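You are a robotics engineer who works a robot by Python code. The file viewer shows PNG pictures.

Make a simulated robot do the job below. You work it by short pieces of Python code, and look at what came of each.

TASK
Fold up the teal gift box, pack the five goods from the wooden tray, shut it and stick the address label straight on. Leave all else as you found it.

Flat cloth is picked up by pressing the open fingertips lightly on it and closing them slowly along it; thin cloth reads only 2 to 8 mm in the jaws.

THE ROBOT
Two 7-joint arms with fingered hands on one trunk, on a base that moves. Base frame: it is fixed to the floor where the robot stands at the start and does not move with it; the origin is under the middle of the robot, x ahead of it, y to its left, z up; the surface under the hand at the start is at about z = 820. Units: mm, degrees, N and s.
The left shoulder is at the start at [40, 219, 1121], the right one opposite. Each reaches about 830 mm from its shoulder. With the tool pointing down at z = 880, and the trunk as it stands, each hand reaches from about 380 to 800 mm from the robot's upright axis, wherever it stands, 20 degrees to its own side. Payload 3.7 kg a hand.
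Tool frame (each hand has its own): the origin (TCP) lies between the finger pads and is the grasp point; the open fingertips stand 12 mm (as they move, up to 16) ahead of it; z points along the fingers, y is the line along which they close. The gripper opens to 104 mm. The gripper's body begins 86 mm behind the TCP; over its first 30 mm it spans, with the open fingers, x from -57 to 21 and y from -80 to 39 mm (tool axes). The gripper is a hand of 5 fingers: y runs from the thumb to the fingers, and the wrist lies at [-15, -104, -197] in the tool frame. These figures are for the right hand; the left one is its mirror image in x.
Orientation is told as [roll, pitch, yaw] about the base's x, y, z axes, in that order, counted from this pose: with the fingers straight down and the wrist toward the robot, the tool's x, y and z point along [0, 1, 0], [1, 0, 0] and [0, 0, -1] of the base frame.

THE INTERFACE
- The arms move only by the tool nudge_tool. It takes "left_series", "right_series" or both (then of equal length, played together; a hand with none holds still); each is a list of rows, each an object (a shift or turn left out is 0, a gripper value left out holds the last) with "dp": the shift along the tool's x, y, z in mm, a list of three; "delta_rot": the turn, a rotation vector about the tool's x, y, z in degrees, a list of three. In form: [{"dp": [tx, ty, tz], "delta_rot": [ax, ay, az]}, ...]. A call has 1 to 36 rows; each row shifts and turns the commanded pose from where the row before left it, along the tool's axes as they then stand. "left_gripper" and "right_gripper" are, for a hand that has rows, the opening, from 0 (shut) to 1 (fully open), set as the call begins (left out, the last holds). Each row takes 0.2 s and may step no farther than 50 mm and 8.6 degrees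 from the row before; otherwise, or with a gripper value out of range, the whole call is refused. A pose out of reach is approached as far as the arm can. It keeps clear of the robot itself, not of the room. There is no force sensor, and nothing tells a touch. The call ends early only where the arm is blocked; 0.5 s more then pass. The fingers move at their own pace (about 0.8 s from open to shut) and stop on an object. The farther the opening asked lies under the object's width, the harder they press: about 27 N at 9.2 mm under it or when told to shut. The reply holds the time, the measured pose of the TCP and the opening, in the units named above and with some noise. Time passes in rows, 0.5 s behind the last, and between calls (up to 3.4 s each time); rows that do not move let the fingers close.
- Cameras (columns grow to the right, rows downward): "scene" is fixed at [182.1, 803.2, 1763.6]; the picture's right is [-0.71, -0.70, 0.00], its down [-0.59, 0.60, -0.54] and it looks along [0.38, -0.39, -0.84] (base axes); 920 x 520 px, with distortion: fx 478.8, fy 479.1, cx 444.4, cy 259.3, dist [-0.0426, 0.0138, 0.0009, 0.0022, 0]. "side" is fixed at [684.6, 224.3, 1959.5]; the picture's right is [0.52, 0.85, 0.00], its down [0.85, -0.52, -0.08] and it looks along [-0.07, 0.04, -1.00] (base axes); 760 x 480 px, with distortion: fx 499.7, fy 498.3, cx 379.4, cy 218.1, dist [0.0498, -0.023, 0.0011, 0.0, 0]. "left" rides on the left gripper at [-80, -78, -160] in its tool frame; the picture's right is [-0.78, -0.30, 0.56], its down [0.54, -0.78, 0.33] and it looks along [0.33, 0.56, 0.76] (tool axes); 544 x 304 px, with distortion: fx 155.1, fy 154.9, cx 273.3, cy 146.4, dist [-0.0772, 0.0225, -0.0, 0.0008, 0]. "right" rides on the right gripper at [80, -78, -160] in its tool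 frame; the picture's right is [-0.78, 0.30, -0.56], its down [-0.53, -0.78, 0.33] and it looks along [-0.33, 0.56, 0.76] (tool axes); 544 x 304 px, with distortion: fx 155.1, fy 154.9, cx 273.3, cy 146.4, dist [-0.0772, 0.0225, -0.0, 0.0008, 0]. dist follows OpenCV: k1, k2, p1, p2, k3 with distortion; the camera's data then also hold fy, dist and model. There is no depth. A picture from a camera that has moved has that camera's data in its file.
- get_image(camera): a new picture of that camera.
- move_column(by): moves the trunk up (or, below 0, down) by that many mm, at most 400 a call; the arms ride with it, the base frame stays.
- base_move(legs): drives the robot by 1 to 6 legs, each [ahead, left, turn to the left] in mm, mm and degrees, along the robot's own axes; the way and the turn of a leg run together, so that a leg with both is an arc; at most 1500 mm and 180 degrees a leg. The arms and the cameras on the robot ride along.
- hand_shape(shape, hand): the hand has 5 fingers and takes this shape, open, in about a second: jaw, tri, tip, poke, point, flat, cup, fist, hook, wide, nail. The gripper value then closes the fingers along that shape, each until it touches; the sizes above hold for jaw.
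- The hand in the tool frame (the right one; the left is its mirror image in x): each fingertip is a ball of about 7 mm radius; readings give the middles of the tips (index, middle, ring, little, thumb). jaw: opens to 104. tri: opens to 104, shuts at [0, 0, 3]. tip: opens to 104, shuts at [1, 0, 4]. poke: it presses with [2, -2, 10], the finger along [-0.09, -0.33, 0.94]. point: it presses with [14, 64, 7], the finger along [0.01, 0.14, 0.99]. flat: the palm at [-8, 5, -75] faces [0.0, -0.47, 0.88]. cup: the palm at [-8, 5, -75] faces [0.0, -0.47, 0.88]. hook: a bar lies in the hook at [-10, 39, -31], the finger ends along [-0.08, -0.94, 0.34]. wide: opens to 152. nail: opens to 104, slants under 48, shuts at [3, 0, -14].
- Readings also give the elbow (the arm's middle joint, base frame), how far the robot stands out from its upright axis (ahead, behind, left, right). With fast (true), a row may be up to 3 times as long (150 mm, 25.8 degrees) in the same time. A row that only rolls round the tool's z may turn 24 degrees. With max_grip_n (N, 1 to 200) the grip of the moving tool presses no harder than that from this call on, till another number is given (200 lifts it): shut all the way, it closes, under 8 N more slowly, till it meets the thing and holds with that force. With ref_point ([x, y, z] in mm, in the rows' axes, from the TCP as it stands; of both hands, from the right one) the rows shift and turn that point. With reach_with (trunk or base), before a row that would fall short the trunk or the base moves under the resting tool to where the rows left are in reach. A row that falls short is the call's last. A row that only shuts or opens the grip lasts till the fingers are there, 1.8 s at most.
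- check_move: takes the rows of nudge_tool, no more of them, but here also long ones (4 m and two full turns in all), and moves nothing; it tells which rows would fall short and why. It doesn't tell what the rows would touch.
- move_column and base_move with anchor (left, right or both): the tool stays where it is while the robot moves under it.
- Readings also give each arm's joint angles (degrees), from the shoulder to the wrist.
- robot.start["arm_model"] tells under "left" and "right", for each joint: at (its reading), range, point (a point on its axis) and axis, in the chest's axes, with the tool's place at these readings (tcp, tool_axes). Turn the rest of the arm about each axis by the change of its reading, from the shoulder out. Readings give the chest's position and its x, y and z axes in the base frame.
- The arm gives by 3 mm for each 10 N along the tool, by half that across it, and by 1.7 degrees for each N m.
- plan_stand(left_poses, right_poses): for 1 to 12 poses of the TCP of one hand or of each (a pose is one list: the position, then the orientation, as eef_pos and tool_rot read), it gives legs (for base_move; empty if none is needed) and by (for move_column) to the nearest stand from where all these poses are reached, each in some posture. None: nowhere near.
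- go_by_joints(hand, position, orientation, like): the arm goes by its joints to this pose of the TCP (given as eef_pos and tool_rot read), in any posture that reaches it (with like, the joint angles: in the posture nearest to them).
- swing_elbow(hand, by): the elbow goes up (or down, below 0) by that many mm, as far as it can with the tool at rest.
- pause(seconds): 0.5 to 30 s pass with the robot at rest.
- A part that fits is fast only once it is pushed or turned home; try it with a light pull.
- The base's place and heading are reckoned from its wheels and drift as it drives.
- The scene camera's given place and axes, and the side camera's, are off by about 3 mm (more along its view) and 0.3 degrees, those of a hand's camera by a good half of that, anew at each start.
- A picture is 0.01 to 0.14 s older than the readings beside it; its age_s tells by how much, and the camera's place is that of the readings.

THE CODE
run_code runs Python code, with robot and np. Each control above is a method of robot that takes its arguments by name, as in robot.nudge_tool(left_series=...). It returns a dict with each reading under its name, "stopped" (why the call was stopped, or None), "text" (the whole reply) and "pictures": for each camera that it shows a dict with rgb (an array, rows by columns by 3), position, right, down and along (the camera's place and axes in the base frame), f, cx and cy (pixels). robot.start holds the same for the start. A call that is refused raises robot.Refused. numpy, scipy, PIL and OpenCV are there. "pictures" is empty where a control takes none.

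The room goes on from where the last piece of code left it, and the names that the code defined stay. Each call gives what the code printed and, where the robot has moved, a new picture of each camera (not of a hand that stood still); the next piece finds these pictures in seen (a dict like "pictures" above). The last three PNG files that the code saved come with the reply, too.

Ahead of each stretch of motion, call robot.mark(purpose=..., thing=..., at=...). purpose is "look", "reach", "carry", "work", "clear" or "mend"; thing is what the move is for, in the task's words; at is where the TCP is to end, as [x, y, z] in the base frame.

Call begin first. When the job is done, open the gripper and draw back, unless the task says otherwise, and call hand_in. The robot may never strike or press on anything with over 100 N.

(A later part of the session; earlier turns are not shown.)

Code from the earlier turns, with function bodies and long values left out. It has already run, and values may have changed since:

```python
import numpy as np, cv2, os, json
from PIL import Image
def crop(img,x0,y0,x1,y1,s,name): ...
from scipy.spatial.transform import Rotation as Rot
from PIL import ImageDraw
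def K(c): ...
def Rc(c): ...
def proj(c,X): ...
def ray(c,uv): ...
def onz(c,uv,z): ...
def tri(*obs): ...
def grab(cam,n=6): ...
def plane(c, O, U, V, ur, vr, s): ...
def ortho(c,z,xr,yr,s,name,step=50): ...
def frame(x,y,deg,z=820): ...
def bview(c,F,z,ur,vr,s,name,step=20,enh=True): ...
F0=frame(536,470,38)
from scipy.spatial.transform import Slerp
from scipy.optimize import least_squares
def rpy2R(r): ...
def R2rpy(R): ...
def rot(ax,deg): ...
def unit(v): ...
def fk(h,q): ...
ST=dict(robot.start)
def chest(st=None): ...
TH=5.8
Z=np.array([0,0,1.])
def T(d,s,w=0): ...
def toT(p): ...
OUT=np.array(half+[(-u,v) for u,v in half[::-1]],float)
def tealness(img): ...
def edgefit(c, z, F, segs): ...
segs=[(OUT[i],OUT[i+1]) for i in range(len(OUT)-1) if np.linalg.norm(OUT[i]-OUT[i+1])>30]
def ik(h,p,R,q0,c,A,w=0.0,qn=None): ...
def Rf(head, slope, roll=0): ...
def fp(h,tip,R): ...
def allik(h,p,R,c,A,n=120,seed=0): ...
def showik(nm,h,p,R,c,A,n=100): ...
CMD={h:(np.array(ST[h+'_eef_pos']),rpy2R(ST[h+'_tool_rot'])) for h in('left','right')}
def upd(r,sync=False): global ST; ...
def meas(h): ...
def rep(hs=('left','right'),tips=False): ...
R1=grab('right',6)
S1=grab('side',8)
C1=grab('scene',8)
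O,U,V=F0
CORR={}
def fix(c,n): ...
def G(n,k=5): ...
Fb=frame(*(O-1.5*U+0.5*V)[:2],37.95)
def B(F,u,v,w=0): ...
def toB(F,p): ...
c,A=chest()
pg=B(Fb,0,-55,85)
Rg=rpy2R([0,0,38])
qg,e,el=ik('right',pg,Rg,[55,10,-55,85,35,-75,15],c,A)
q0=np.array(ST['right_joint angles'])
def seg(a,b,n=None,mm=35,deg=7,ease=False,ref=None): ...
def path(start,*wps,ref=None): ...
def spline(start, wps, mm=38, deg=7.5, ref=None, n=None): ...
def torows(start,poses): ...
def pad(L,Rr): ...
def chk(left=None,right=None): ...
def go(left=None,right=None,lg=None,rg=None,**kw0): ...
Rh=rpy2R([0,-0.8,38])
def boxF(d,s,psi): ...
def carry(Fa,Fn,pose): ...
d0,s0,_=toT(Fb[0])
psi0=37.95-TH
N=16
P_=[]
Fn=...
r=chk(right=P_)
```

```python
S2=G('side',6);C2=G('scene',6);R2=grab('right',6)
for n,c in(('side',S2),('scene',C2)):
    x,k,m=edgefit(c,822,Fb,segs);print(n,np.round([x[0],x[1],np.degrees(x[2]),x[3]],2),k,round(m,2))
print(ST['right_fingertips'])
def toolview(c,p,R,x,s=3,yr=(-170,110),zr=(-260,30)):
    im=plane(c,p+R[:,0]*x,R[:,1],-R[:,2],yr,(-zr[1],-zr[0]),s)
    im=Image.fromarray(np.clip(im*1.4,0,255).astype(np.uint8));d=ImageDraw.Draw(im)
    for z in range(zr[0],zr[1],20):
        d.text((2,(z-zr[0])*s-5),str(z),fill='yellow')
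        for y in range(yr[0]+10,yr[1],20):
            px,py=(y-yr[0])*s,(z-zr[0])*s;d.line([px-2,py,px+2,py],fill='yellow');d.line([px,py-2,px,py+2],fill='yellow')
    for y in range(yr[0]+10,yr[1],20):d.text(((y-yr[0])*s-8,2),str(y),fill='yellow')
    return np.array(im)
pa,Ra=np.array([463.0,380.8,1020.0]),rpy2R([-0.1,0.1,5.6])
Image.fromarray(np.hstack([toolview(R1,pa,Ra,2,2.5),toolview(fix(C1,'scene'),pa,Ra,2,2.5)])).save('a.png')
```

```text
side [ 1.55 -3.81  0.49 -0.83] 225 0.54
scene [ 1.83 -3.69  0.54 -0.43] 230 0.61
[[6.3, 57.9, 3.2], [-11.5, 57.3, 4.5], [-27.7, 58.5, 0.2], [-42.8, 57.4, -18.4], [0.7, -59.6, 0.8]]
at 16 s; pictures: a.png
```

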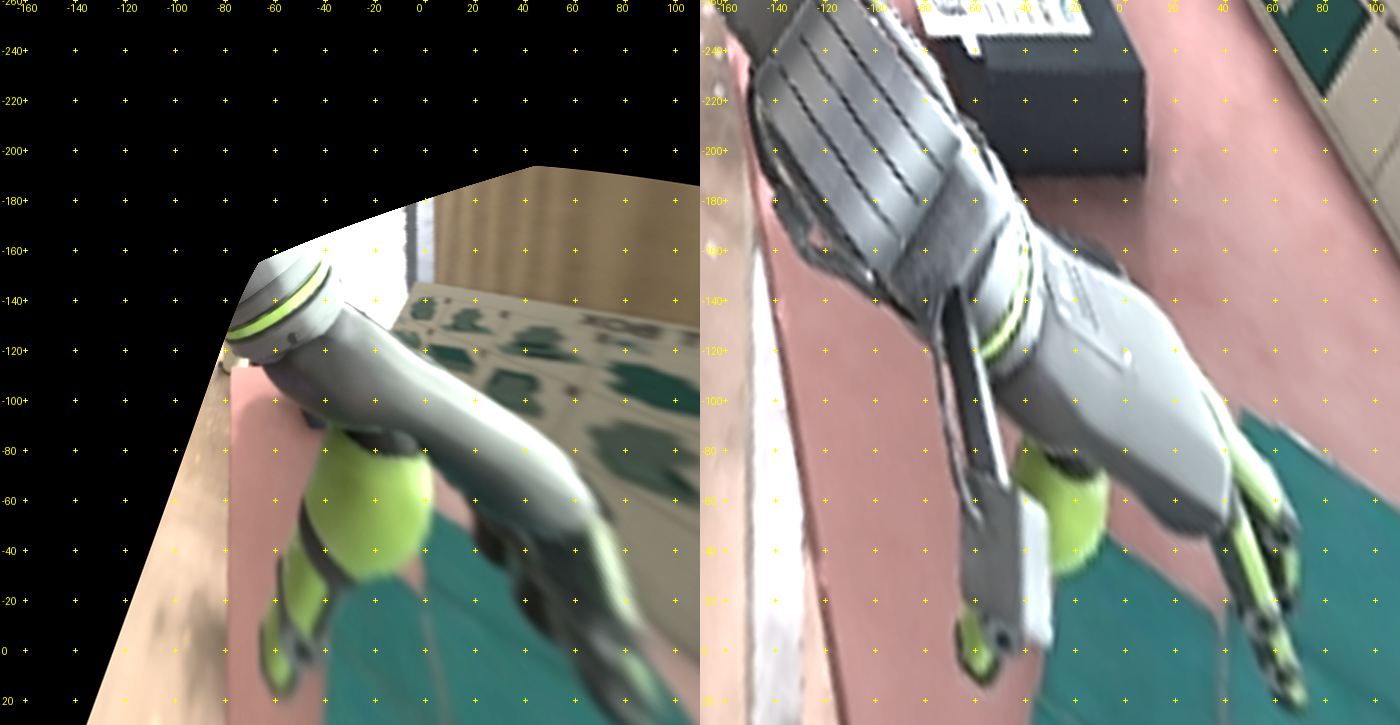

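```python
def shiftF(F,du,dv,dr):
    p=B(F,du,dv);return frame(p[0],p[1],np.degrees(np.arctan2(F[2][1],F[2][0]))+dr)
def head(F): return np.degrees(np.arctan2(F[2][1],F[2][0]))
Fb=shiftF(Fb,1.7,-3.75,0.5)
TB={'left':np.array([0.3,-59,1.7]),'right':np.array([-0.2,-58.5,2.1])}
def at(pt,R,ref): return (np.array(pt)-R@np.array(ref),R)
Rh=rpy2R([0,-0.8,head(Fb)])
p,R=CMD['right']
PR=path(CMD['right'],(p+[0,0,14],R,dict(n=1)))
PR+=spline(PR[-1],[(B(Fb,42,15,34),rpy2R([0,-0.8,55])),(B(Fb,40,42,22),Rh)])
PR+=path(PR[-1],(B(Fb,40,42,9),Rh,dict(n=3)))
RL=rpy2R([0,-60,TH+5]);hd=unit([np.cos(np.radians(TH+5)),np.sin(np.radians(TH+5)),0])
t0=B(Fb,-112,-142,-24);print(toT(t0))
PL=spline(CMD['left'],[at(T(-150,250,90),rpy2R([0,-35,TH+2]),TB['left']),at(t0-70*hd+[0,0,0],RL,TB['left'])],ref=TB['left'])
PL+=path(PL[-1],(*at(t0,RL,TB['left']),dict(n=3,ease=True)))
def fwpt(F,u,th,r=64,e=8):
    a=np.radians(th);return B(F,u,-78-r*np.cos(a)-e*np.sin(a),1+r*np.sin(a)-e*np.cos(a))
PL2=[at(fwpt(Fb,-112+min(1,max(0,th-10)/60)*15,th),RL,TB['left']) for th in np.linspace(-8,120,16)]
print(len(PL),len(PR))
r=chk(left=PL+PL2,right=PR)
c,A=chest();q=ST['left_joint angles']
for i,(p,R) in enumerate(PL+PL2):
    q,e,el=ik('left',p,R,q,c,A,0.05)
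    if i%3==0:print(i,np.round(q),round(e,1),np.round(toT(el)),np.round(toT(p+R@TB['left'])))
```

```text
[-20.35729562  69.66991693 -24.        ]
14 12
left hand would fall short: row 2, 3, 4, 5, 6, 7, 8, 9, 10, 11 (row 2: joint 4 at its end (1 is at the shoulder); short by 4.0 mm and 1.0 degrees; another posture of the arm reaches the last pose; with reach_with the robot looks for a place from which the rows are in reach)
left fingertips at the last pose, as now bent (base frame): [[490.0, 515.0, 983.0], [488.0, 532.0, 983.0], [482.0, 548.0, 986.0], [461.0, 559.0, 993.0], [430.0, 510.0, 882.0]]
right fingertips at the last pose, as now bent (base frame): [[633.0, 503.0, 827.0], [644.0, 490.0, 826.0], [655.0, 477.0, 830.0], [663.0, 464.0, 849.0], [545.0, 426.0, 826.0]]
0 [  1.  65.  32. 136.  67. -93.  30.] 0.0 [-396.  505.  174.] [-144.  363.  173.]
3 [-25.  48.  26. 144.  26. -73.  40.] 124.4 [-486.  455.  107.] [-149.  278.  110.]
6 [-32.  20. -15. 144. -33. -49.  37.] 101.9 [-557.  318.   35.] [-142.  187.   48.]
9 [-30.   2. -30. 131. -85. -30.  68.] 0.0 [-559.  214.   17.] [-106.   94.   -7.]
12 [-17.  -1. -30. 117. -93. -32.  78.] 0.0 [-495.  199.   -7.] [-42.  68. -24.]
15 [-12.   0. -30. 118. -83. -34.  70.] 0.0 [-468.  203.  -13.] [-20.  70.  -6.]
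18 [ -9.   1. -33. 121. -75. -38.  61.] 0.0 [-449.  208.  -15.] [-16.  68.  22.]
21 [ -3.   2. -33. 123. -66. -43.  54.] 0.0 [-417.  215.  -17.] [ 0. 71. 46.]
24 [  3.   5. -33. 122. -60. -45.  52.] 0.0 [-384.  227.  -15.] [23. 80. 62.]
27 [  7.   7. -31. 120. -55. -46.  52.] 0.0 [-360.  244.  -11.] [47. 95. 65.]
at 16 s; pictures: scene, side
```

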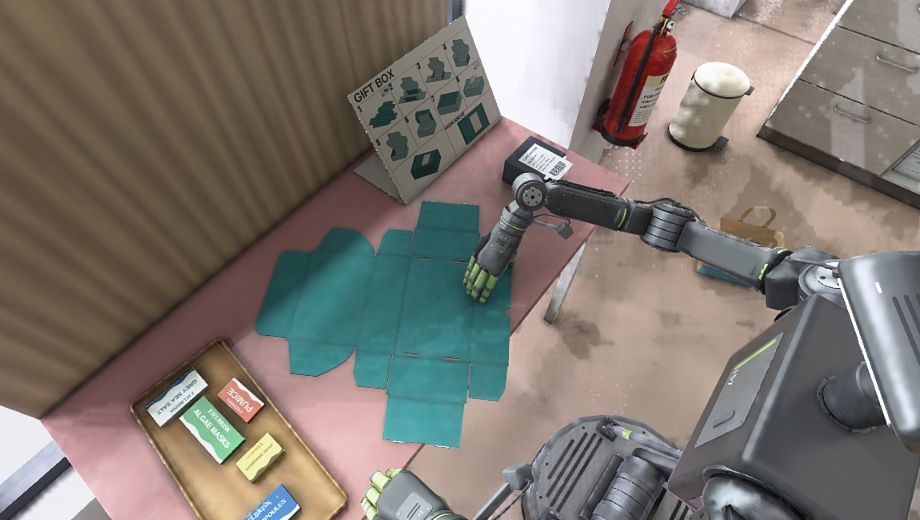

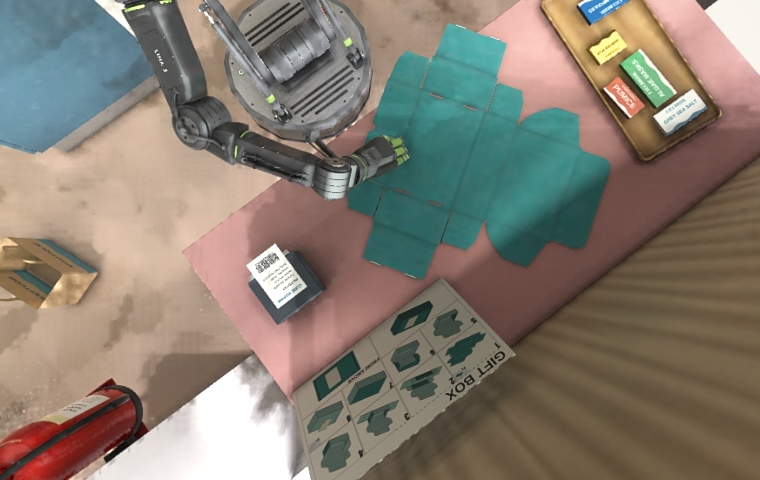

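```python
PL=spline(CMD['left'],[at(T(-70,220,110),rpy2R([0,-18,TH+1]),TB['left']),at(T(-85,95,25),rpy2R([0,-48,TH+3]),TB['left']),at(t0-60*hd+[0,0,0],RL,TB['left'])],ref=TB['left'])
PL+=path(PL[-1],(*at(t0,RL,TB['left']),dict(n=3,ease=True)))
r=chk(left=PL+PL2,right=PR)
if 'short' not in r['text']:
    robot.mark(purpose='reach',thing='front wall of the teal gift box',at=list(PL[-1][0]))
    go(left=PL,right=PR);rep()
```

```text
left hand would fall short: row 6, 7, 8, 9, 10, 11 (row 6: joint 4 at its end (1 is at the shoulder); short by 5.0 mm and 1.0 degrees; another posture of the arm reaches the last pose; with reach_with the robot looks for a place from which the rows are in reach)
left fingertips at the last pose, as now bent (base frame): [[490.0, 515.0, 983.0], [488.0, 532.0, 983.0], [482.0, 548.0, 986.0], [461.0, 560.0, 993.0], [430.0, 510.0, 882.0]]
right fingertips at the last pose, as now bent (base frame): [[633.0, 503.0, 827.0], [644.0, 490.0, 826.0], [655.0, 477.0, 830.0], [663.0, 464.0, 849.0], [545.0, 426.0, 826.0]]
at 16 s; pictures: scene, side
```

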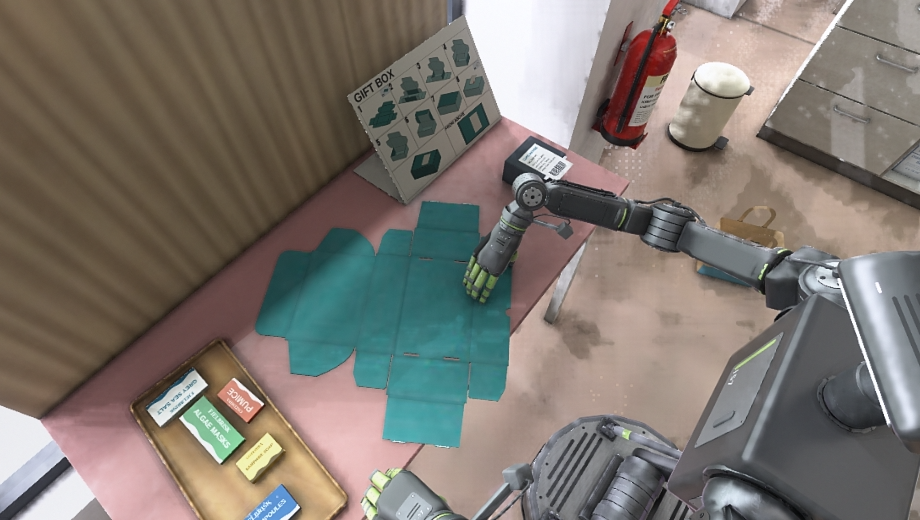

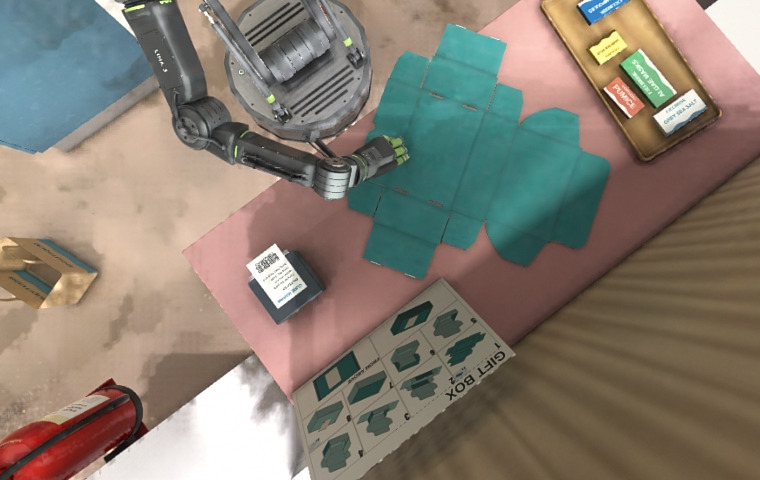

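```python
def sim(h,P_,every=3,w=0.05,ref=None):
    c,A=chest();q=ST[h+'_joint angles']
    for i,(p,R) in enumerate(P_):
        q,e,el=ik(h,p,R,q,c,A,w)
        if i%every==0 or i==len(P_)-1:print(i,np.round(q).astype(int),round(e,1),'elbow',np.round(toT(el)),'pt',np.round(toT(p if ref is None else p+R@ref)))
PL=spline(CMD['left'],[at(T(-15,230,115),rpy2R([0,-16,TH+1]),TB['left']),at(T(-45,105,28),rpy2R([0,-50,TH+3]),TB['left']),at(t0-52*hd+[0,0,8],RL,TB['left'])],ref=TB['left'])
PL+=path(PL[-1],(*at(t0-42*hd,RL,TB['left']),dict(n=1)),(*at(t0,RL,TB['left']),dict(n=3,ease=True)))
for p,R in PL[-9:]:print(np.round(toB(Fb,p+R@TB['left'])))
sim('left',PL,2,ref=TB['left'])
r=chk(left=PL+PL2,right=PR)
```

```text
[-191. -101.   70.]
[-174. -121.   51.]
[-157. -141.   31.]
[-144. -164.    8.]
[-136. -188.  -16.]
[-131. -179.  -24.]
[-126. -168.  -24.]
[-118. -153.  -24.]
[-112. -142.  -24.]
0 [ 11  79  14 126  74 -84  33] 0.0 elbow [-386.  526.  251.] pt [-114.  370.  187.]
2 [ 40  70 -19 125  60 -84  40] 0.0 elbow [-328.  509.  225.] pt [-62. 324. 166.]
4 [ 45  58 -30 125  44 -85  46] 0.0 elbow [-281.  478.  188.] pt [-22. 269. 138.]
6 [ 41  52 -38 132  23 -84  55] 0.0 elbow [-269.  454.  154.] pt [-17. 211. 103.]
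8 [ 31  44 -49 138  -9 -83  64] 0.0 elbow [-281.  424.  105.] pt [-28. 159.  70.]
10 [ 21  36 -61 134 -45 -79  71] 0.0 elbow [-312.  384.   54.] pt [-44. 108.  31.]
12 [ 11  27 -70 122 -75 -79  82] 0.0 elbow [-351.  343.   18.] pt [-72.  65. -16.]
14 [ 12  27 -67 118 -74 -76  84] 0.0 elbow [-346.  340.   18.] pt [-49.  67. -24.]
16 [ 14  26 -64 115 -71 -72  85] 0.0 elbow [-334.  335.   19.] pt [-20.  70. -24.]
every row is in reach
left fingertips at the last pose, as now bent (base frame): [[490.0, 515.0, 983.0], [488.0, 532.0, 983.0], [482.0, 548.0, 986.0], [461.0, 559.0, 993.0], [430.0, 510.0, 882.0]]
right fingertips at the last pose, as now bent (base frame): [[633.0, 503.0, 827.0], [644.0, 490.0, 826.0], [655.0, 477.0, 830.0], [663.0, 464.0, 849.0], [545.0, 426.0, 826.0]]
at 16 s; pictures: scene, side
```

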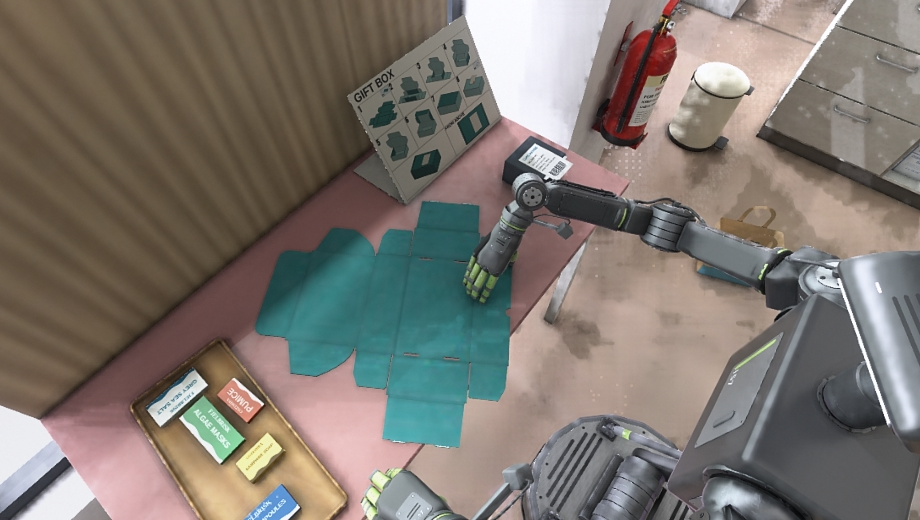

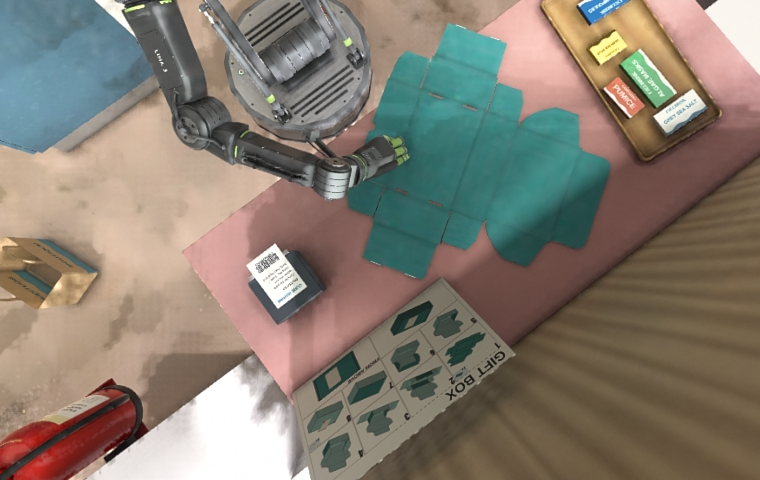

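```python
for i,dv in((9,-2),(10,-6),(11,-10),(12,-2)): PL[i]=(PL[i][0]+dv*Fb[2],PL[i][1])
robot.mark(purpose='reach',thing='front wall of the teal gift box',at=list(PL[-1][0]))
go(left=PL,right=PR);rep()
```

```text
t 20.0 stopped None
left [378.6 470.7 848.7] [0.0, -59.9, 11.0] err [-1.7 -1.5  0.8] [-0.   0.1  0.2] w 104.1 q [ 12  24 -62 115 -72 -70  84]
right [592.7 464.3 831.8] [0.1, -1.3, 38.7] err [1.4 1.7 2.8] [ 0.4 -0.3  0.3] w 97.9 q [ 73  -3 -68  37  59 -52   5]
at 20 s; pictures: scene, right, left, side
```

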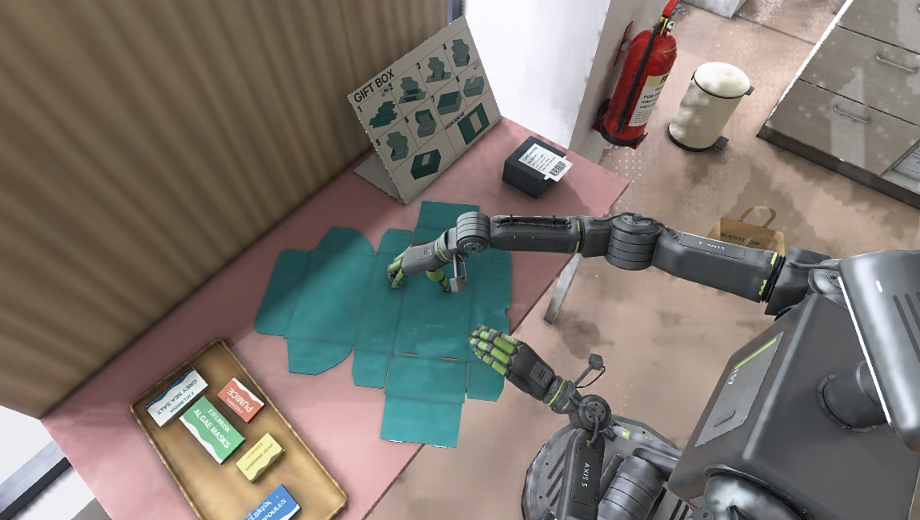

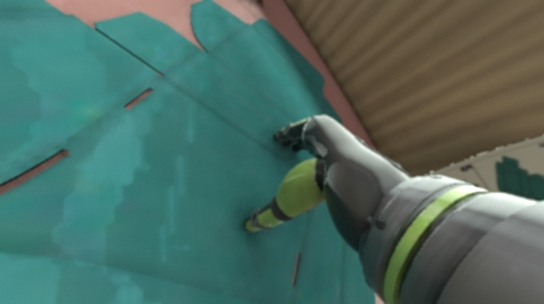

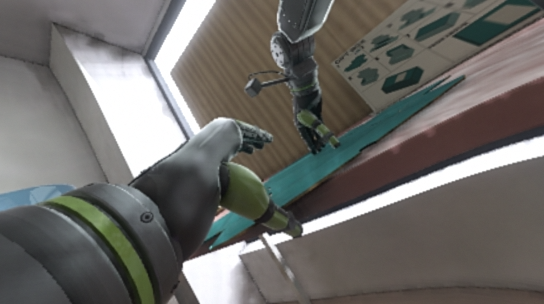

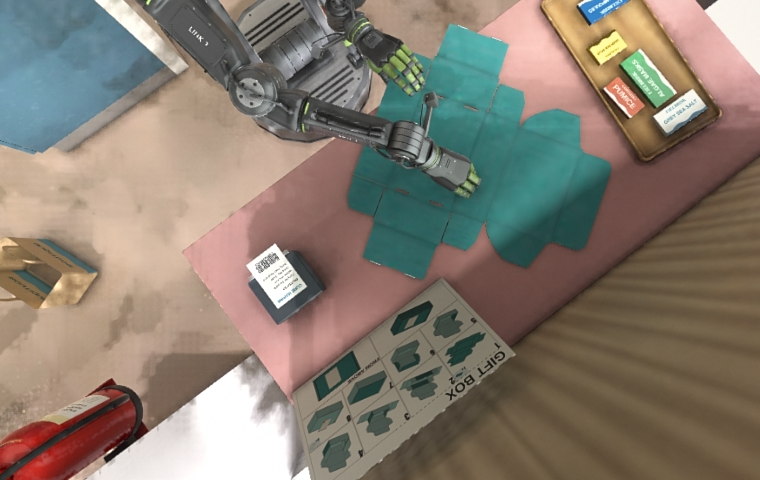

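```python
CMD['left']=(CMD['left'][0]+[-1.6,-1.3,0.7],CMD['left'][1])
def RLf(th): return rot(hd,-22*np.clip((th-10)/70,0,1))@RL
ths=np.linspace(-8,120,17)
PL2=[at(fwpt(Fb,-112+min(1,max(0,th-10)/60)*10,th),RLf(th),TB['left']) for th in ths]
p,R=PL2[-1];print(toB(Fb,p+R@np.array([-6,58,3])))
robot.mark(purpose='work',thing='front wall of the teal gift box',at=list(PL2[-1][0]))
go(left=PL2[:9]);rep()
```

```text
[-102.5618917   14.6792266  156.1298562]
t 22.5 stopped None
left [399.2 492.2 921. ] [-26.7, -57.0, 33.6] err [-0.3 -0.2  1. ] [ 0.3  0.2 -0.1] w 102.1 q [ 15  25 -54 125 -60 -70  85]
right [591.9 463.2 833.5] [0.1, -0.6, 38.5] err [0.6 0.6 4.5] [-0.   0.2  0.1] w 93.4 q [ 74  -3 -68  37  59 -52   5]
at 23 s; pictures: scene, left, side
```

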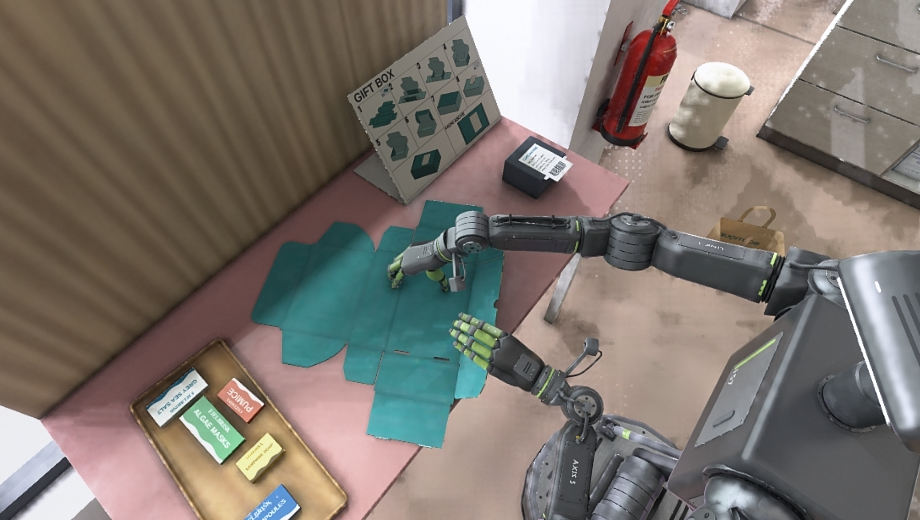

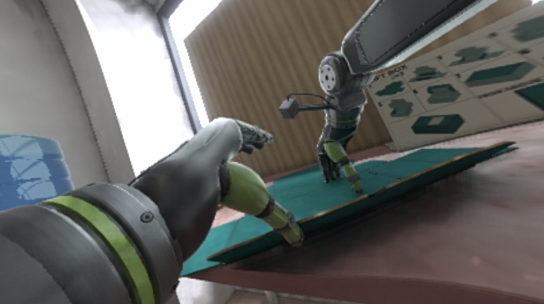

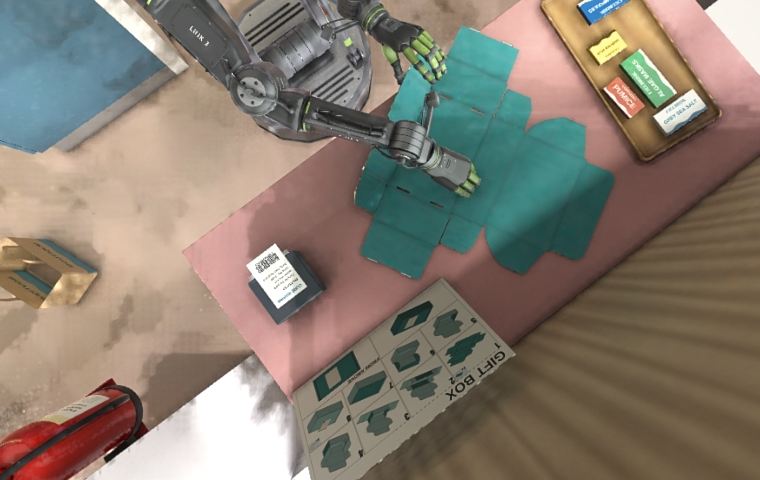

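```python
from scipy.ndimage import map_coordinates
def mir(P_): return [(-u,v) for u,v in P_[::-1]]
PAN={} # name:(parent, hinge point, axis, polygon)
PAN['fl']=(None,None,None,[(-124.5,-78),(124.5,-78),(124.5,78),(-124.5,78)])
PAN['fw']=('fl',(0,-78),(-1,0),[(-123,-78),(-123,-158),(-11,-158),(-7,-149),(7,-149),(11,-158),(123,-158),(123,-78)])
PAN['bw']=('fl',(0,78),(1,0),[(123,78),(123,160),(-123,160),(-123,78)])
PAN['lid']=('bw',(0,160),(1,0),[(114,160),(114,314.5),(-114,314.5),(-114,160)])
PAN['tf']=('lid',(0,314.5),(1,0),[(110,314.5),(110,372),(103,385),(90,390.5),(-90,390.5),(-103,385),(-110,372),(-110,314.5)])
for s,k in((1,'R'),(-1,'L')):
    m=(lambda P_:P_) if s>0 else mir
    PAN['fe'+k]=('fw',(122.5*s,0),(0,-s),m([(122.5,-82),(122.5,-157),(172,-154),(197.5,-142),(197.5,-82)]))
    PAN['be'+k]=('bw',(122.5*s,0),(0,-s),m([(122.5,83),(197.5,84),(197.5,143),(172,156),(122.5,159)]))
    PAN['sf'+k]=('lid',(114*s,0),(0,-s),m([(114,163),(134,170),(153,185),(171,206),(186.5,231),(186.5,285),(114,309)]))
    PAN['ow'+k]=('fl',(124.5*s,0),(0,-s),m([(124.5,-79.5),(206.5,-79.5),(206.5,79.5),(124.5,79.5)]))
    PAN['br'+k]=('ow'+k,(206.5*s,0),(0,-s),m([(206.5,-76),(212.5,-76),(212.5,76),(206.5,76)]))
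    PAN['iw'+k]=('br'+k,(212.5*s,0),(0,-s),m([(212.5,-75.5),(292.5,-72.5),(292.5,72.5),(212.5,75.5)]))
def xf(X):
    a=np.radians(X['psi']);R=np.array([[np.sin(a),np.cos(a),0],[-np.cos(a),np.sin(a),0],[0,0,1]])
    R=R@rot([1,0,0],X.get('tu',0))@rot([0,1,0],X.get('tv',0))
    out={'fl':(R,np.array([X['x'],X['y'],821.+X.get('z',0)]))}
    for n,(par,hp,ax,_) in PAN.items():
        if par:
            Rp,tp=out[par];Ri=rot([ax[0],ax[1],0],X.get(n,0));h=np.array([hp[0],hp[1],0.]);out[n]=(Rp@Ri,tp+Rp@(h-Ri@h))
    return out
def polys(X):
    M=xf(X);return {n:np.c_[np.array(PAN[n][3],float),np.zeros(len(PAN[n][3]))]@M[n][0].T+M[n][1] for n in PAN}
def ppt(X,n,u,v,e=0): R,t=xf(X)[n];return R@np.array([u,v,e])+t
def FX(X): return frame(X['x'],X['y'],X['psi'])
def draw(c,X,box=None,s=3,gain=1.0,pts=[],size=None,only=None):
    H,W=c['rgb'].shape[:2];Ps=polys(X)
    if box is None:
        uv=proj(c,np.vstack(list(Ps.values())));uv=uv[uv[:,0]>-5e3]
        box=[int(max(0,uv[:,0].min()-15)),int(max(0,uv[:,1].min()-15)),int(min(W,uv[:,0].max()+15)),int(min(H,uv[:,1].max()+15))]
    x0,y0,x1,y1=box
    if size:s=size/(y1-y0)
    im=Image.fromarray(np.clip(c['rgb'][y0:y1,x0:x1]*float(gain),0,255).astype(np.uint8)).resize((int(round((x1-x0)*s)),int(round((y1-y0)*s))),Image.BICUBIC);d=ImageDraw.Draw(im)
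    for n,P_ in Ps.items():
        if only is not None and n not in only:continue
        for i in range(len(P_)):
            a,b=P_[i],P_[(i+1)%len(P_)];k=max(2,int(np.linalg.norm(b-a)/5))
            for u,v in proj(c,a+(b-a)*np.linspace(0,1,k)[:,None]):
                px,py=(u-x0+.5)*s,(v-y0+.5)*s;d.ellipse([px-.7,py-.7,px+.7,py+.7],fill='yellow')
    for p in pts:
        u,v=proj(c,p);px,py=(u-x0+.5)*s,(v-y0+.5)*s;d.ellipse([px-3,py-3,px+3,py+3],outline='red')
    return np.array(im)
def show(name,*ims):
    h=max(i.shape[0] for i in ims);Image.fromarray(np.hstack([np.pad(i,((0,h-i.shape[0]),(0,4),(0,0))) for i in ims])).save(name)
def esamp(X,step=6):
    Ps=polys(X);A_=[];B_=[];nm=[]
    for n,P_ in Ps.items():
        Q=np.array(PAN[n][3],float)
        for i in range(len(P_)):
            j=(i+1)%len(P_);L=np.linalg.norm(Q[j]-Q[i])
            if L<14:continue
            f=np.arange(5,L-4,step)/L;A_.append(P_[i]+(P_[j]-P_[i])*f[:,None]);B_.append(np.tile((P_[j]-P_[i])/L,(len(f),1)));nm+=[n]*len(f)
    return np.vstack(A_),np.vstack(B_),np.array(nm)
def silmask(c,X,sc=2):
    H,W=c['rgb'].shape[:2];m=np.zeros((H*sc,W*sc),np.uint8)
    for P_ in polys(X).values():
        Q=np.vstack([P_[i]+(P_[(i+1)%len(P_)]-P_[i])*np.linspace(0,1,6)[:-1,None] for i in range(len(P_))]);uv=proj(c,Q)
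        if uv.min()<-3e3 or uv.max()>3e3:continue
        cv2.fillPoly(m,[np.round(uv*sc*8).astype(np.int32)],1,shift=3)
    return cv2.morphologyEx(m,cv2.MORPH_CLOSE,np.ones((7,7),np.uint8))
def fit(cams,X,free,rng=(8,5,3,3),prior=0.03,man=[],verbose=True):
    X=dict(X)
    for k in free:X.setdefault(k,0.)
    X0=dict(X);Ts=[tealness(c['rgb']) for c in cams]
    for w in rng:
        A_,D_,nm=esamp(X);obs=[]
        for c,Tn in zip(cams,Ts):
            H,W=Tn.shape;uv=proj(c,A_);t=proj(c,A_+D_)-uv;t/=np.linalg.norm(t,axis=1)[:,None]+1e-9;n=np.c_[-t[:,1],t[:,0]]
            ok=(uv[:,0]>w+2)&(uv[:,0]<W-w-3)&(uv[:,1]>w+2)&(uv[:,1]<H-w-3);m=silmask(c,X)
            idx=np.where(ok)[0];mv=lambda q:m[np.round(q[:,1]*2).astype(int),np.round(q[:,0]*2).astype(int)]
            a,b=mv(uv[idx]+2*n[idx]),mv(uv[idx]-2*n[idx]);n[idx[a>b]]*=-1;idx=idx[a!=b]
            o=np.arange(-w,w+.01,.25);q=uv[idx,None]+o[None,:,None]*n[idx,None]
            v=map_coordinates(Tn,[q[...,1],q[...,0]],order=1);hi,lo=v[:,:3].mean(1),v[:,-3:].mean(1)
            g=(hi>0.09)&(lo<-0.03);f=np.clip((v-lo[:,None])/(hi-lo+1e-9)[:,None],0,1);e=-w+f.sum(1)*.25-.125
            idx=idx[g];obs.append((c,idx,uv[idx]+e[g,None]*n[idx],n[idx]))
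        def res(x):
            Y={**X,**dict(zip(free,x))};A2,_,_=esamp(Y)
            r=[((proj(c,A2[idx])-q)*n).sum(1) for c,idx,q,n in obs]
            for c,pn,u,v,px in man:r.append(3*(proj(c,ppt(Y,pn,u,v))-px))
            return np.concatenate(r+[prior*(x-np.array([X0[k] for k in free]))])
        s=least_squares(res,[X[k] for k in free],loss='soft_l1',f_scale=0.5,max_nfev=15);X.update(zip(free,s.x))
    sd=0.5*np.sqrt(np.diag(np.linalg.inv(s.jac.T@s.jac)))
    if verbose:print({k:(round(float(X[k]),1),round(float(e),1)) for k,e in zip(free,sd)},'n',[len(o[1]) for o in obs],'med',round(np.median(abs(s.fun)),2),'table',np.round(toT([X['x'],X['y'],820])[:2],1))
    return X
def look(k=4,hands=()):
    global S,C,HL,HR
    S=G('side',k);C=G('scene',k)
    if 'left' in hands:HL=grab('left',k)
    if 'right' in hands:HR=grab('right',k)
def tips(h):
    p,R=meas(h);return [p+R@np.array(t) for t in ST[h+'_fingertips']]
look(4,('left',))
X=dict(x=Fb[0][0]+4,y=Fb[0][1]+3,psi=head(Fb)-4,fw=45)
X=fit([S,C],X,['x','y','psi','fw','tu','tv','z','bw','owL','owR'])
show('a.png',draw(S,X,size=650,pts=tips('left')+tips('right')),draw(HL,X,box=[180,100,544,304],s=2.4,gain=1.5))
print(ST['left_fingertips'],ST['right_fingertips'])
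```

```text
{'x': (542.6, 0.1), 'y': (476.5, 0.1), 'psi': (33.8, 0.0), 'fw': (38.3, 0.4), 'tu': (-1.4, 0.3), 'tv': (-0.2, 0.1), 'z': (2.8, 0.5), 'bw': (1.2, 0.4), 'owL': (0.2, 0.3), 'owR': (0.3, 0.3)} n [296, 286] med 0.21 table [169.5  59.7]
[[-6.3, 57.9, 3.4], [10.9, 58.8, 4.5], [27.8, 60.5, 0.5], [43.6, 57.2, -19.0], [0.1, -64.5, -2.2]] [[6.3, 57.9, 3.2], [-11.6, 58.8, 3.3], [-27.7, 58.5, 0.2], [-42.8, 57.4, -18.4], [1.4, -54.6, 2.0]]
at 26 s; pictures: a.png
```

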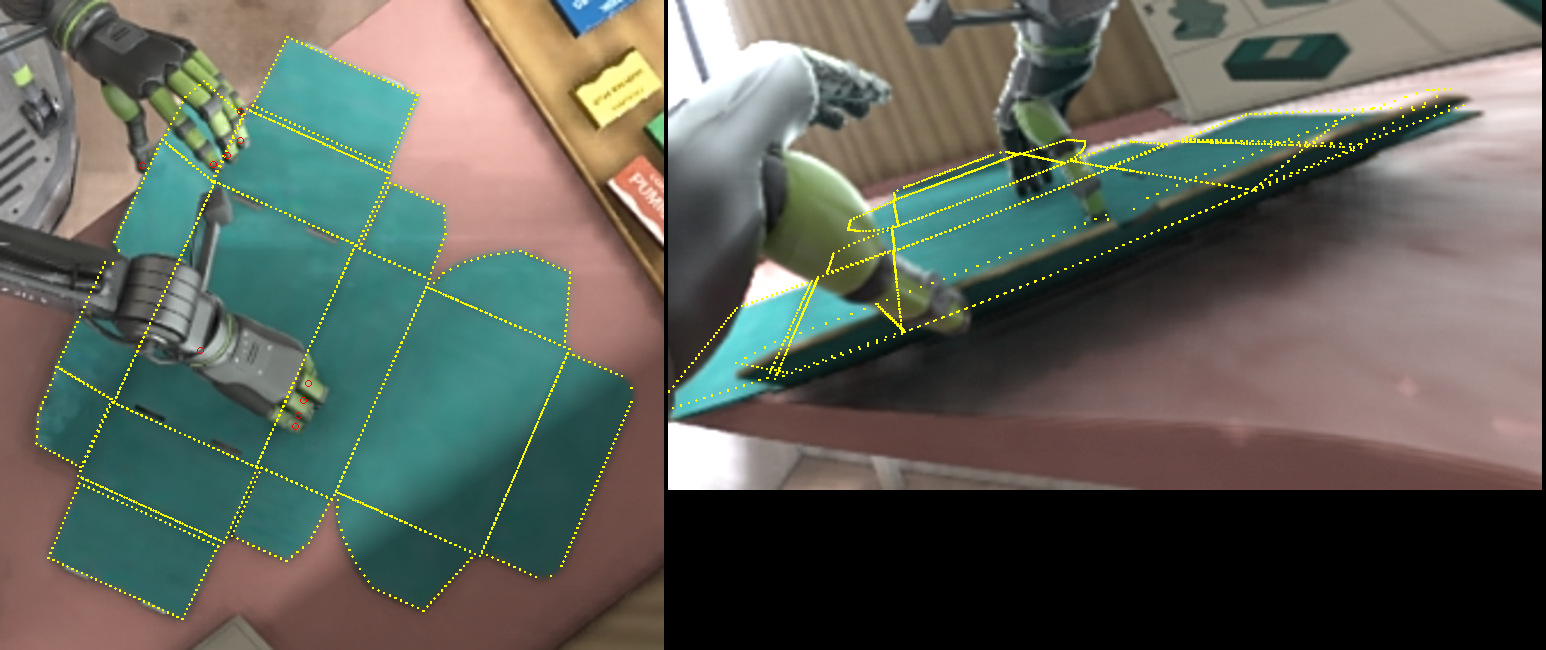

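```python
Fb=FX(X)
print([np.round(toB(Fb,t)) for t in tips('right')],np.round(toB(Fb,tips('left')[4])))
p,R=CMD['right'];PR=[(p-[0,0,2],R),(p-[0,0,4],R)]
cur=toB(Fb,CMD['left'][0]+CMD['left'][1]@TB['left']);print(cur)
ths=np.linspace(52,128,11)
PL=[CMD['left']]+[at(fwpt(Fb,cur[0]+(-72-cur[0])*min(1,(i+1)/6),th,r=64,e=7),RLf(max(th,58)),TB['left']) for i,th in enumerate(ths)]
print([np.round(toB(Fb,p+R@TB['left'])) for p,R in PL[:3]])
robot.mark(purpose='work',thing='front wall of the teal gift box',at=list(PL[-1][0]))
go(left=PL,right=PR);rep(tips=True)
look(3,('left',));X['fw']=115
X=fit([S,C],X,['x','y','psi','fw','tu','z','bw'])
```

```text
[array([28., 91., 11.]), array([45., 93., 11.]), array([61., 94., 14.]), array([77., 94., 32.]), array([ 42., -21.,  11.])] [ -94. -147.   48.]
[ -92.16644649 -140.7018627    49.58486142]
[array([ -92., -141.,   50.]), array([ -89., -123.,   47.]), array([ -85., -116.,   53.])]
t 29.0 stopped None
left [489.9 536.1 925.5] [-39.1, -53.1, 43.9] err [0.1 0.3 1.5] [-0.3  0.2 -0. ] w 95.2 q [ 24  26 -46 111 -51 -60  96]
   tips [[-6.3, 57.9, 3.4], [10.9, 58.8, 4.5], [27.8, 60.5, 0.5], [43.6, 57.2, -19.0], [-3.4, -59.3, 0.9]]
right [592.8 463.2 833.6] [0.0, -1.2, 38.4] err [1.5 0.6 8.6] [ 0.2 -0.3 -0. ] w 94.9 q [ 74  -3 -70  36  62 -51   5]
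   tips [[6.3, 57.9, 3.2], [-10.9, 60.0, 4.2], [-27.7, 58.5, 0.2], [-42.8, 57.4, -18.4], [0.3, -53.9, 2.3]]
{'x': (545.6, 0.1), 'y': (477.8, 0.1), 'psi': (32.7, 0.0), 'fw': (86.6, 0.4), 'tu': (-0.1, 0.3), 'z': (0.9, 0.3), 'bw': (0.0, 0.4)} n [258, 375] med 0.18 table [172.6  60.6]
at 30 s; pictures: scene, left, side
```

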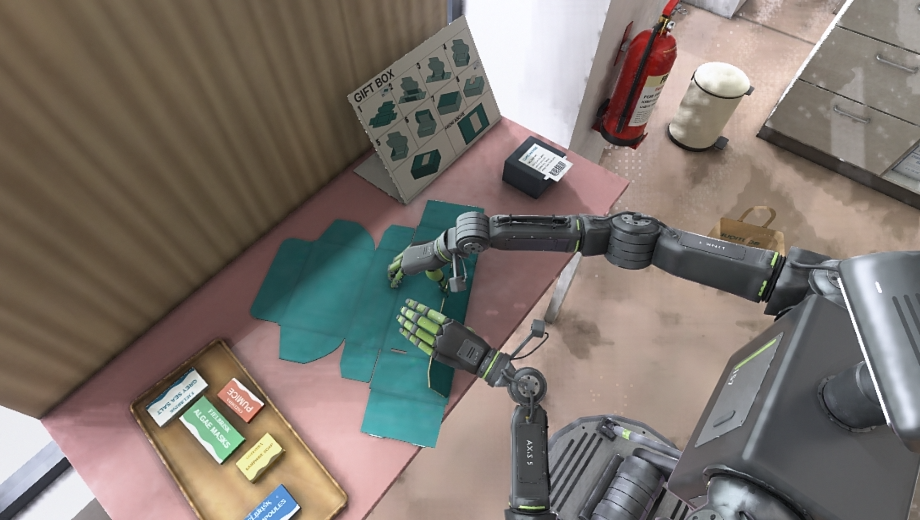

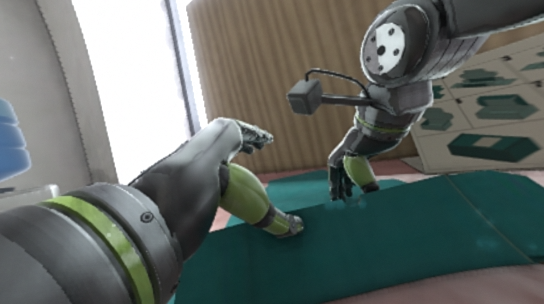

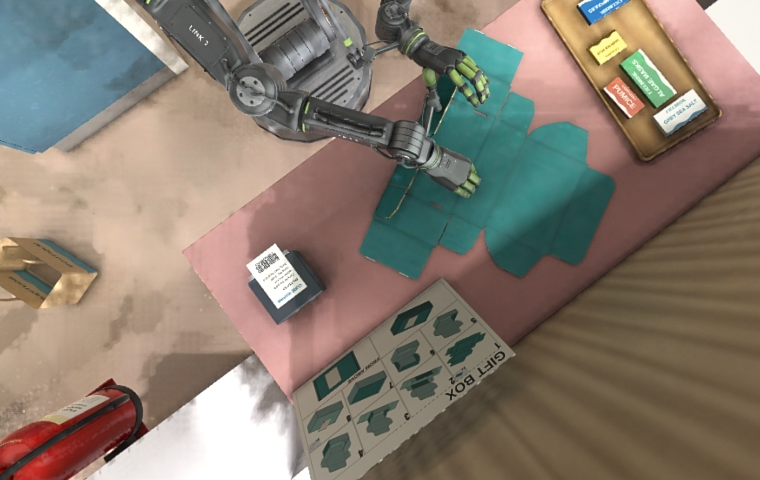

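```python
def ridge(c):
    Tn=tealness(c['rgb']);return cv2.GaussianBlur(Tn,(0,0),2.5)-cv2.GaussianBlur(Tn,(0,0),0.5)
def scan(cams,X,key,vals,names,show_=True):
    # score free edges against the tan cut-edge lines
    Rs=[ridge(c) for c in cams];Ts=[cv2.GaussianBlur(tealness(c['rgb']),(0,0),2.5) for c in cams];sc=[]
    for a in vals:
        A_,D_,nm=esamp({**X,key:a},3);A_=A_[np.isin(nm,names)];row=[]
        for c,Rg_,Tn in zip(cams,Rs,Ts):
            uv=proj(c,A_);f=lambda M:map_coordinates(M,[uv[:,1],uv[:,0]],order=1);row.append(np.mean(np.clip(f(Rg_),0,.15)*(f(Tn)>0.08)))
        sc.append(row)
    sc=np.array(sc);b=vals[np.argmax(sc.sum(1))]
    if show_:print(key,b,'per cam',[vals[i] for i in sc.argmax(0)])
    return float(b)
X.update(tu=0,z=0,bw=0)
X['fw']=scan([S,C],X,'fw',np.arange(80,140,1.),['fw','feL','feR'])
show('a.png',draw(S,X,size=600,only=['fl']),draw(C,X,size=600,only=['fw','feL','feR']))
```

```text
fw 124.0 per cam [np.float64(124.0), np.float64(125.0)]
at 30 s; pictures: a.png
```

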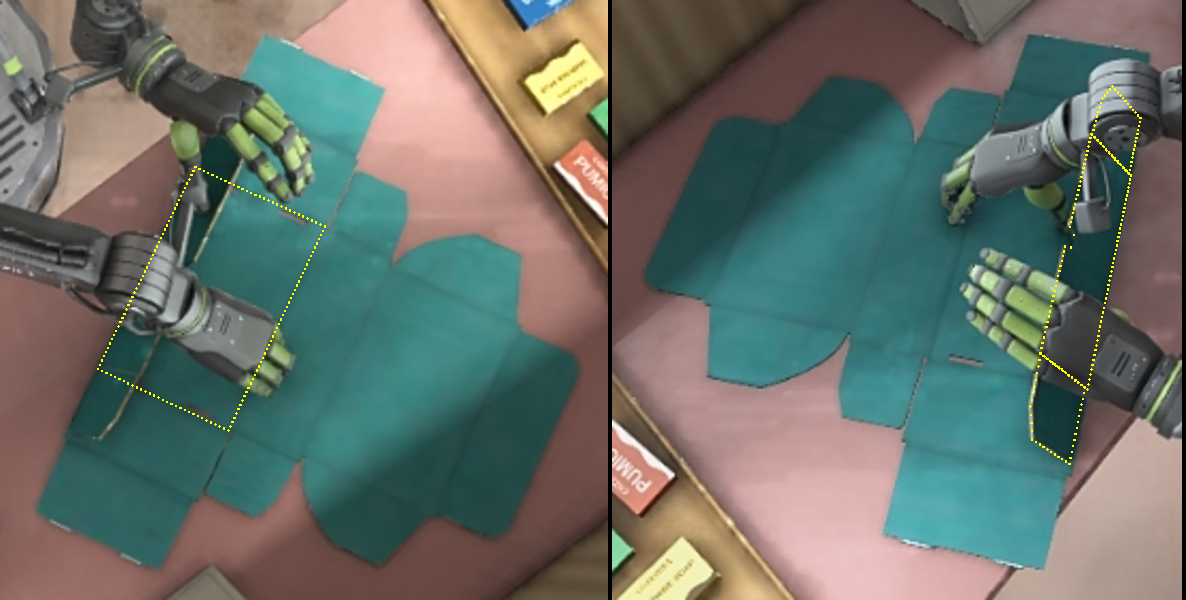

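```python
Fb=FX(X)
R=CMD['left'][1]
PL=[at(fwpt(Fb,-75,th,r=66,e=8),R,TB['left']) for th in(110,92,72)]+[at(B(Fb,-85,-128,68),R,TB['left'])]
robot.mark(purpose='clear',thing='front wall of the teal gift box',at=list(PL[-1][0]))
go(left=PL);rep()
look(3);X['fw']=scan([S,C],X,'fw',np.arange(50,130,1.),['fw','feL','feR'])
X=fit([S,C],X,['x','y','psi'],rng=(4,3))
X['fw']=scan([S,C],X,'fw',np.arange(50,130,1.),['fw','feL','feR'])
```

```text
t 32.2 stopped None
left [416.6 504.3 938.1] [-39.2, -53.5, 44.1] err [0.7 0.2 1.8] [-0.1 -0.2  0.1] w 100.9 q [ 17  25 -50 124 -57 -68  90]
right [592.7 463.7 833.6] [0.0, -1.1, 38.4] err [1.4 1.1 8.6] [ 0.2 -0.2 -0. ] w 94.4 q [ 74  -3 -71  36  62 -51   5]
fw 65.0 per cam [np.float64(129.0), np.float64(65.0)]
{'x': (545.8, 0.1), 'y': (477.8, 0.1), 'psi': (32.8, 0.0)} n [300, 287] med 0.23 table [172.8  60.7]
fw 65.0 per cam [np.float64(129.0), np.float64(65.0)]
at 33 s; pictures: scene, left, side
```

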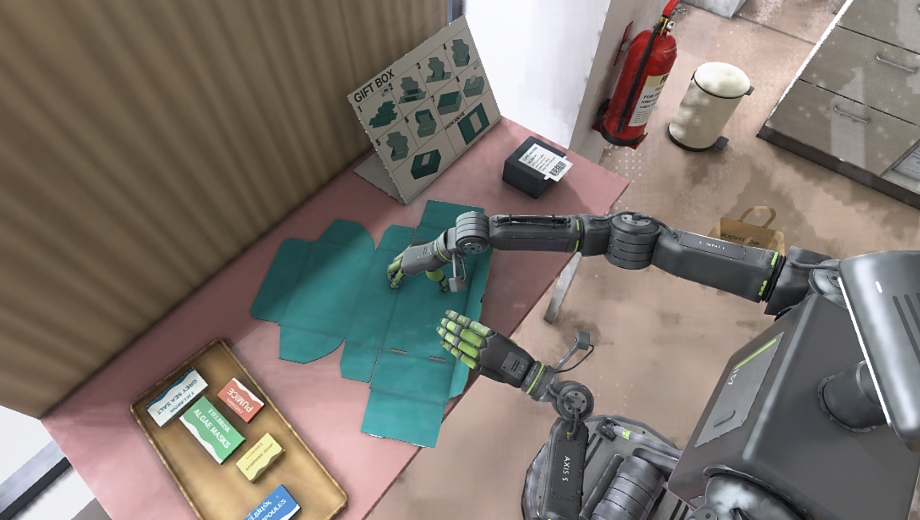

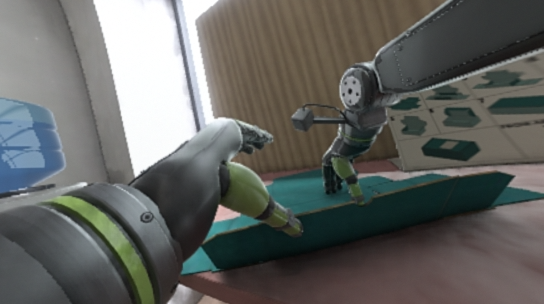

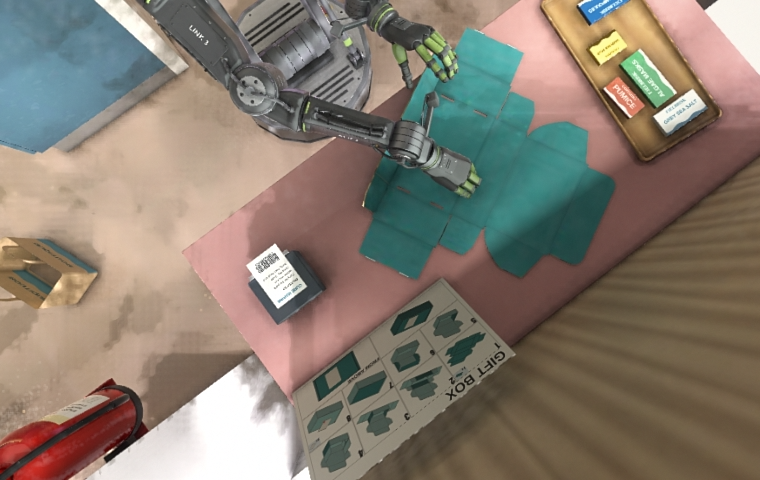

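```python
Fb=FX(X)
R=CMD['left'][1];R0_=R
PL=[at(fwpt(Fb,u,th,r=66,e=7),R,TB['left']) for u,th in((-78,72),(-70,86),(-65,100),(-62,112),(-60,122),(-60,131))]
robot.mark(purpose='work',thing='front wall of the teal gift box',at=list(at(fwpt(Fb,-60,170,r=66,e=7),R,TB['left'])[0]))
go(left=PL);rep(tips=True)
p,Rr=CMD['right']
PR=[(p+[0,0,5],Rr),(p+[0,0,7],Rr),(p+[0,0,7]+3*Fb[2],Rr),(p+[0,0,5]+6*Fb[2],Rr)]
ax=-Fb[1]
PL=[CMD['left']]*3+[at(fwpt(Fb,-60,th,r=65,e=6),rot(ax,(th-131)*0.45)@R,TB['left']) for th in(138,146,154,161,167,171)]
p,R=PL[-1];print(R2rpy(R),toB(Fb,p+R@np.array([-6,58,3])))
go(left=PL,right=PR,rg=0.1);rep(tips=True)
look(3,('left',));X['fw']=scan([S,C],X,'fw',np.arange(130,181,1.),['fw','feL','feR'])
X=fit([S,C],X,['x','y','psi'],rng=(6,4,3))
X['fw']=scan([S,C],X,'fw',np.arange(130,181,1.),['fw','feL','feR'])
print(toB(FX(X),tips('left')[4]))
```

```text
t 34.9 stopped None
left [501.4 530.5 925.3] [-39.0, -53.1, 43.7] err [-2.3 -0.3  1.6] [-0.2  0.2 -0.1] w 103.9 q [ 26  24 -46 108 -51 -59  97]
   tips [[-6.3, 57.9, 3.4], [10.9, 58.8, 4.5], [27.8, 60.5, 0.5], [43.6, 57.2, -19.0], [-2.3, -59.9, 2.0]]
right [592.3 463.5 833.8] [0.0, -1.6, 38.5] err [1.  0.9 8.8] [ 0.5 -0.6  0. ] w 92.7 q [ 74  -3 -71  37  61 -51   5]
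   tips [[6.3, 57.9, 3.2], [-11.0, 58.8, 3.2], [-27.7, 58.5, 0.2], [-42.8, 57.4, -18.4], [1.4, -54.3, 1.6]]
[-34.77199865 -35.65318848  40.81775349] [-67.26322041  78.76395559  87.34284525]
t 37.4 stopped None
left [531.6 549.8 892.1] [-35.9, -33.9, 40.8] err [-4.5 -1.8 19.3] [-1.8  0.7 -0.7] w 100.4 q [ 31  24 -41 103 -23 -60  89]
   tips [[-6.3, 57.9, 3.4], [10.9, 58.8, 4.5], [27.8, 60.5, 0.5], [43.6, 57.2, -19.0], [-5.5, -61.4, 0.3]]
right [594.9 465.7 834.2] [0.0, -1.2, 38.5] err [-1.5 -0.2  4.2] [ 0.2 -0.3  0. ] w 8.7 q [ 77  -4 -77  33  69 -48   4]
   tips [[6.3, 9.4, 3.3], [-11.3, 11.2, 4.4], [-27.0, 13.0, 0.7], [-42.7, 14.7, -11.9], [-0.3, -8.2, 2.5]]
fw 180.0 per cam [np.float64(171.0), np.float64(180.0)]
{'x': (555.7, 0.1), 'y': (482.3, 0.1), 'psi': (30.7, 0.0)} n [278, 305] med 0.2 table [183.1  64.1]
fw 146.0 per cam [np.float64(145.0), np.float64(147.0)]
[-56.52539933 -37.25079196  40.32957638]
at 37 s; pictures: scene, right, left, side
```

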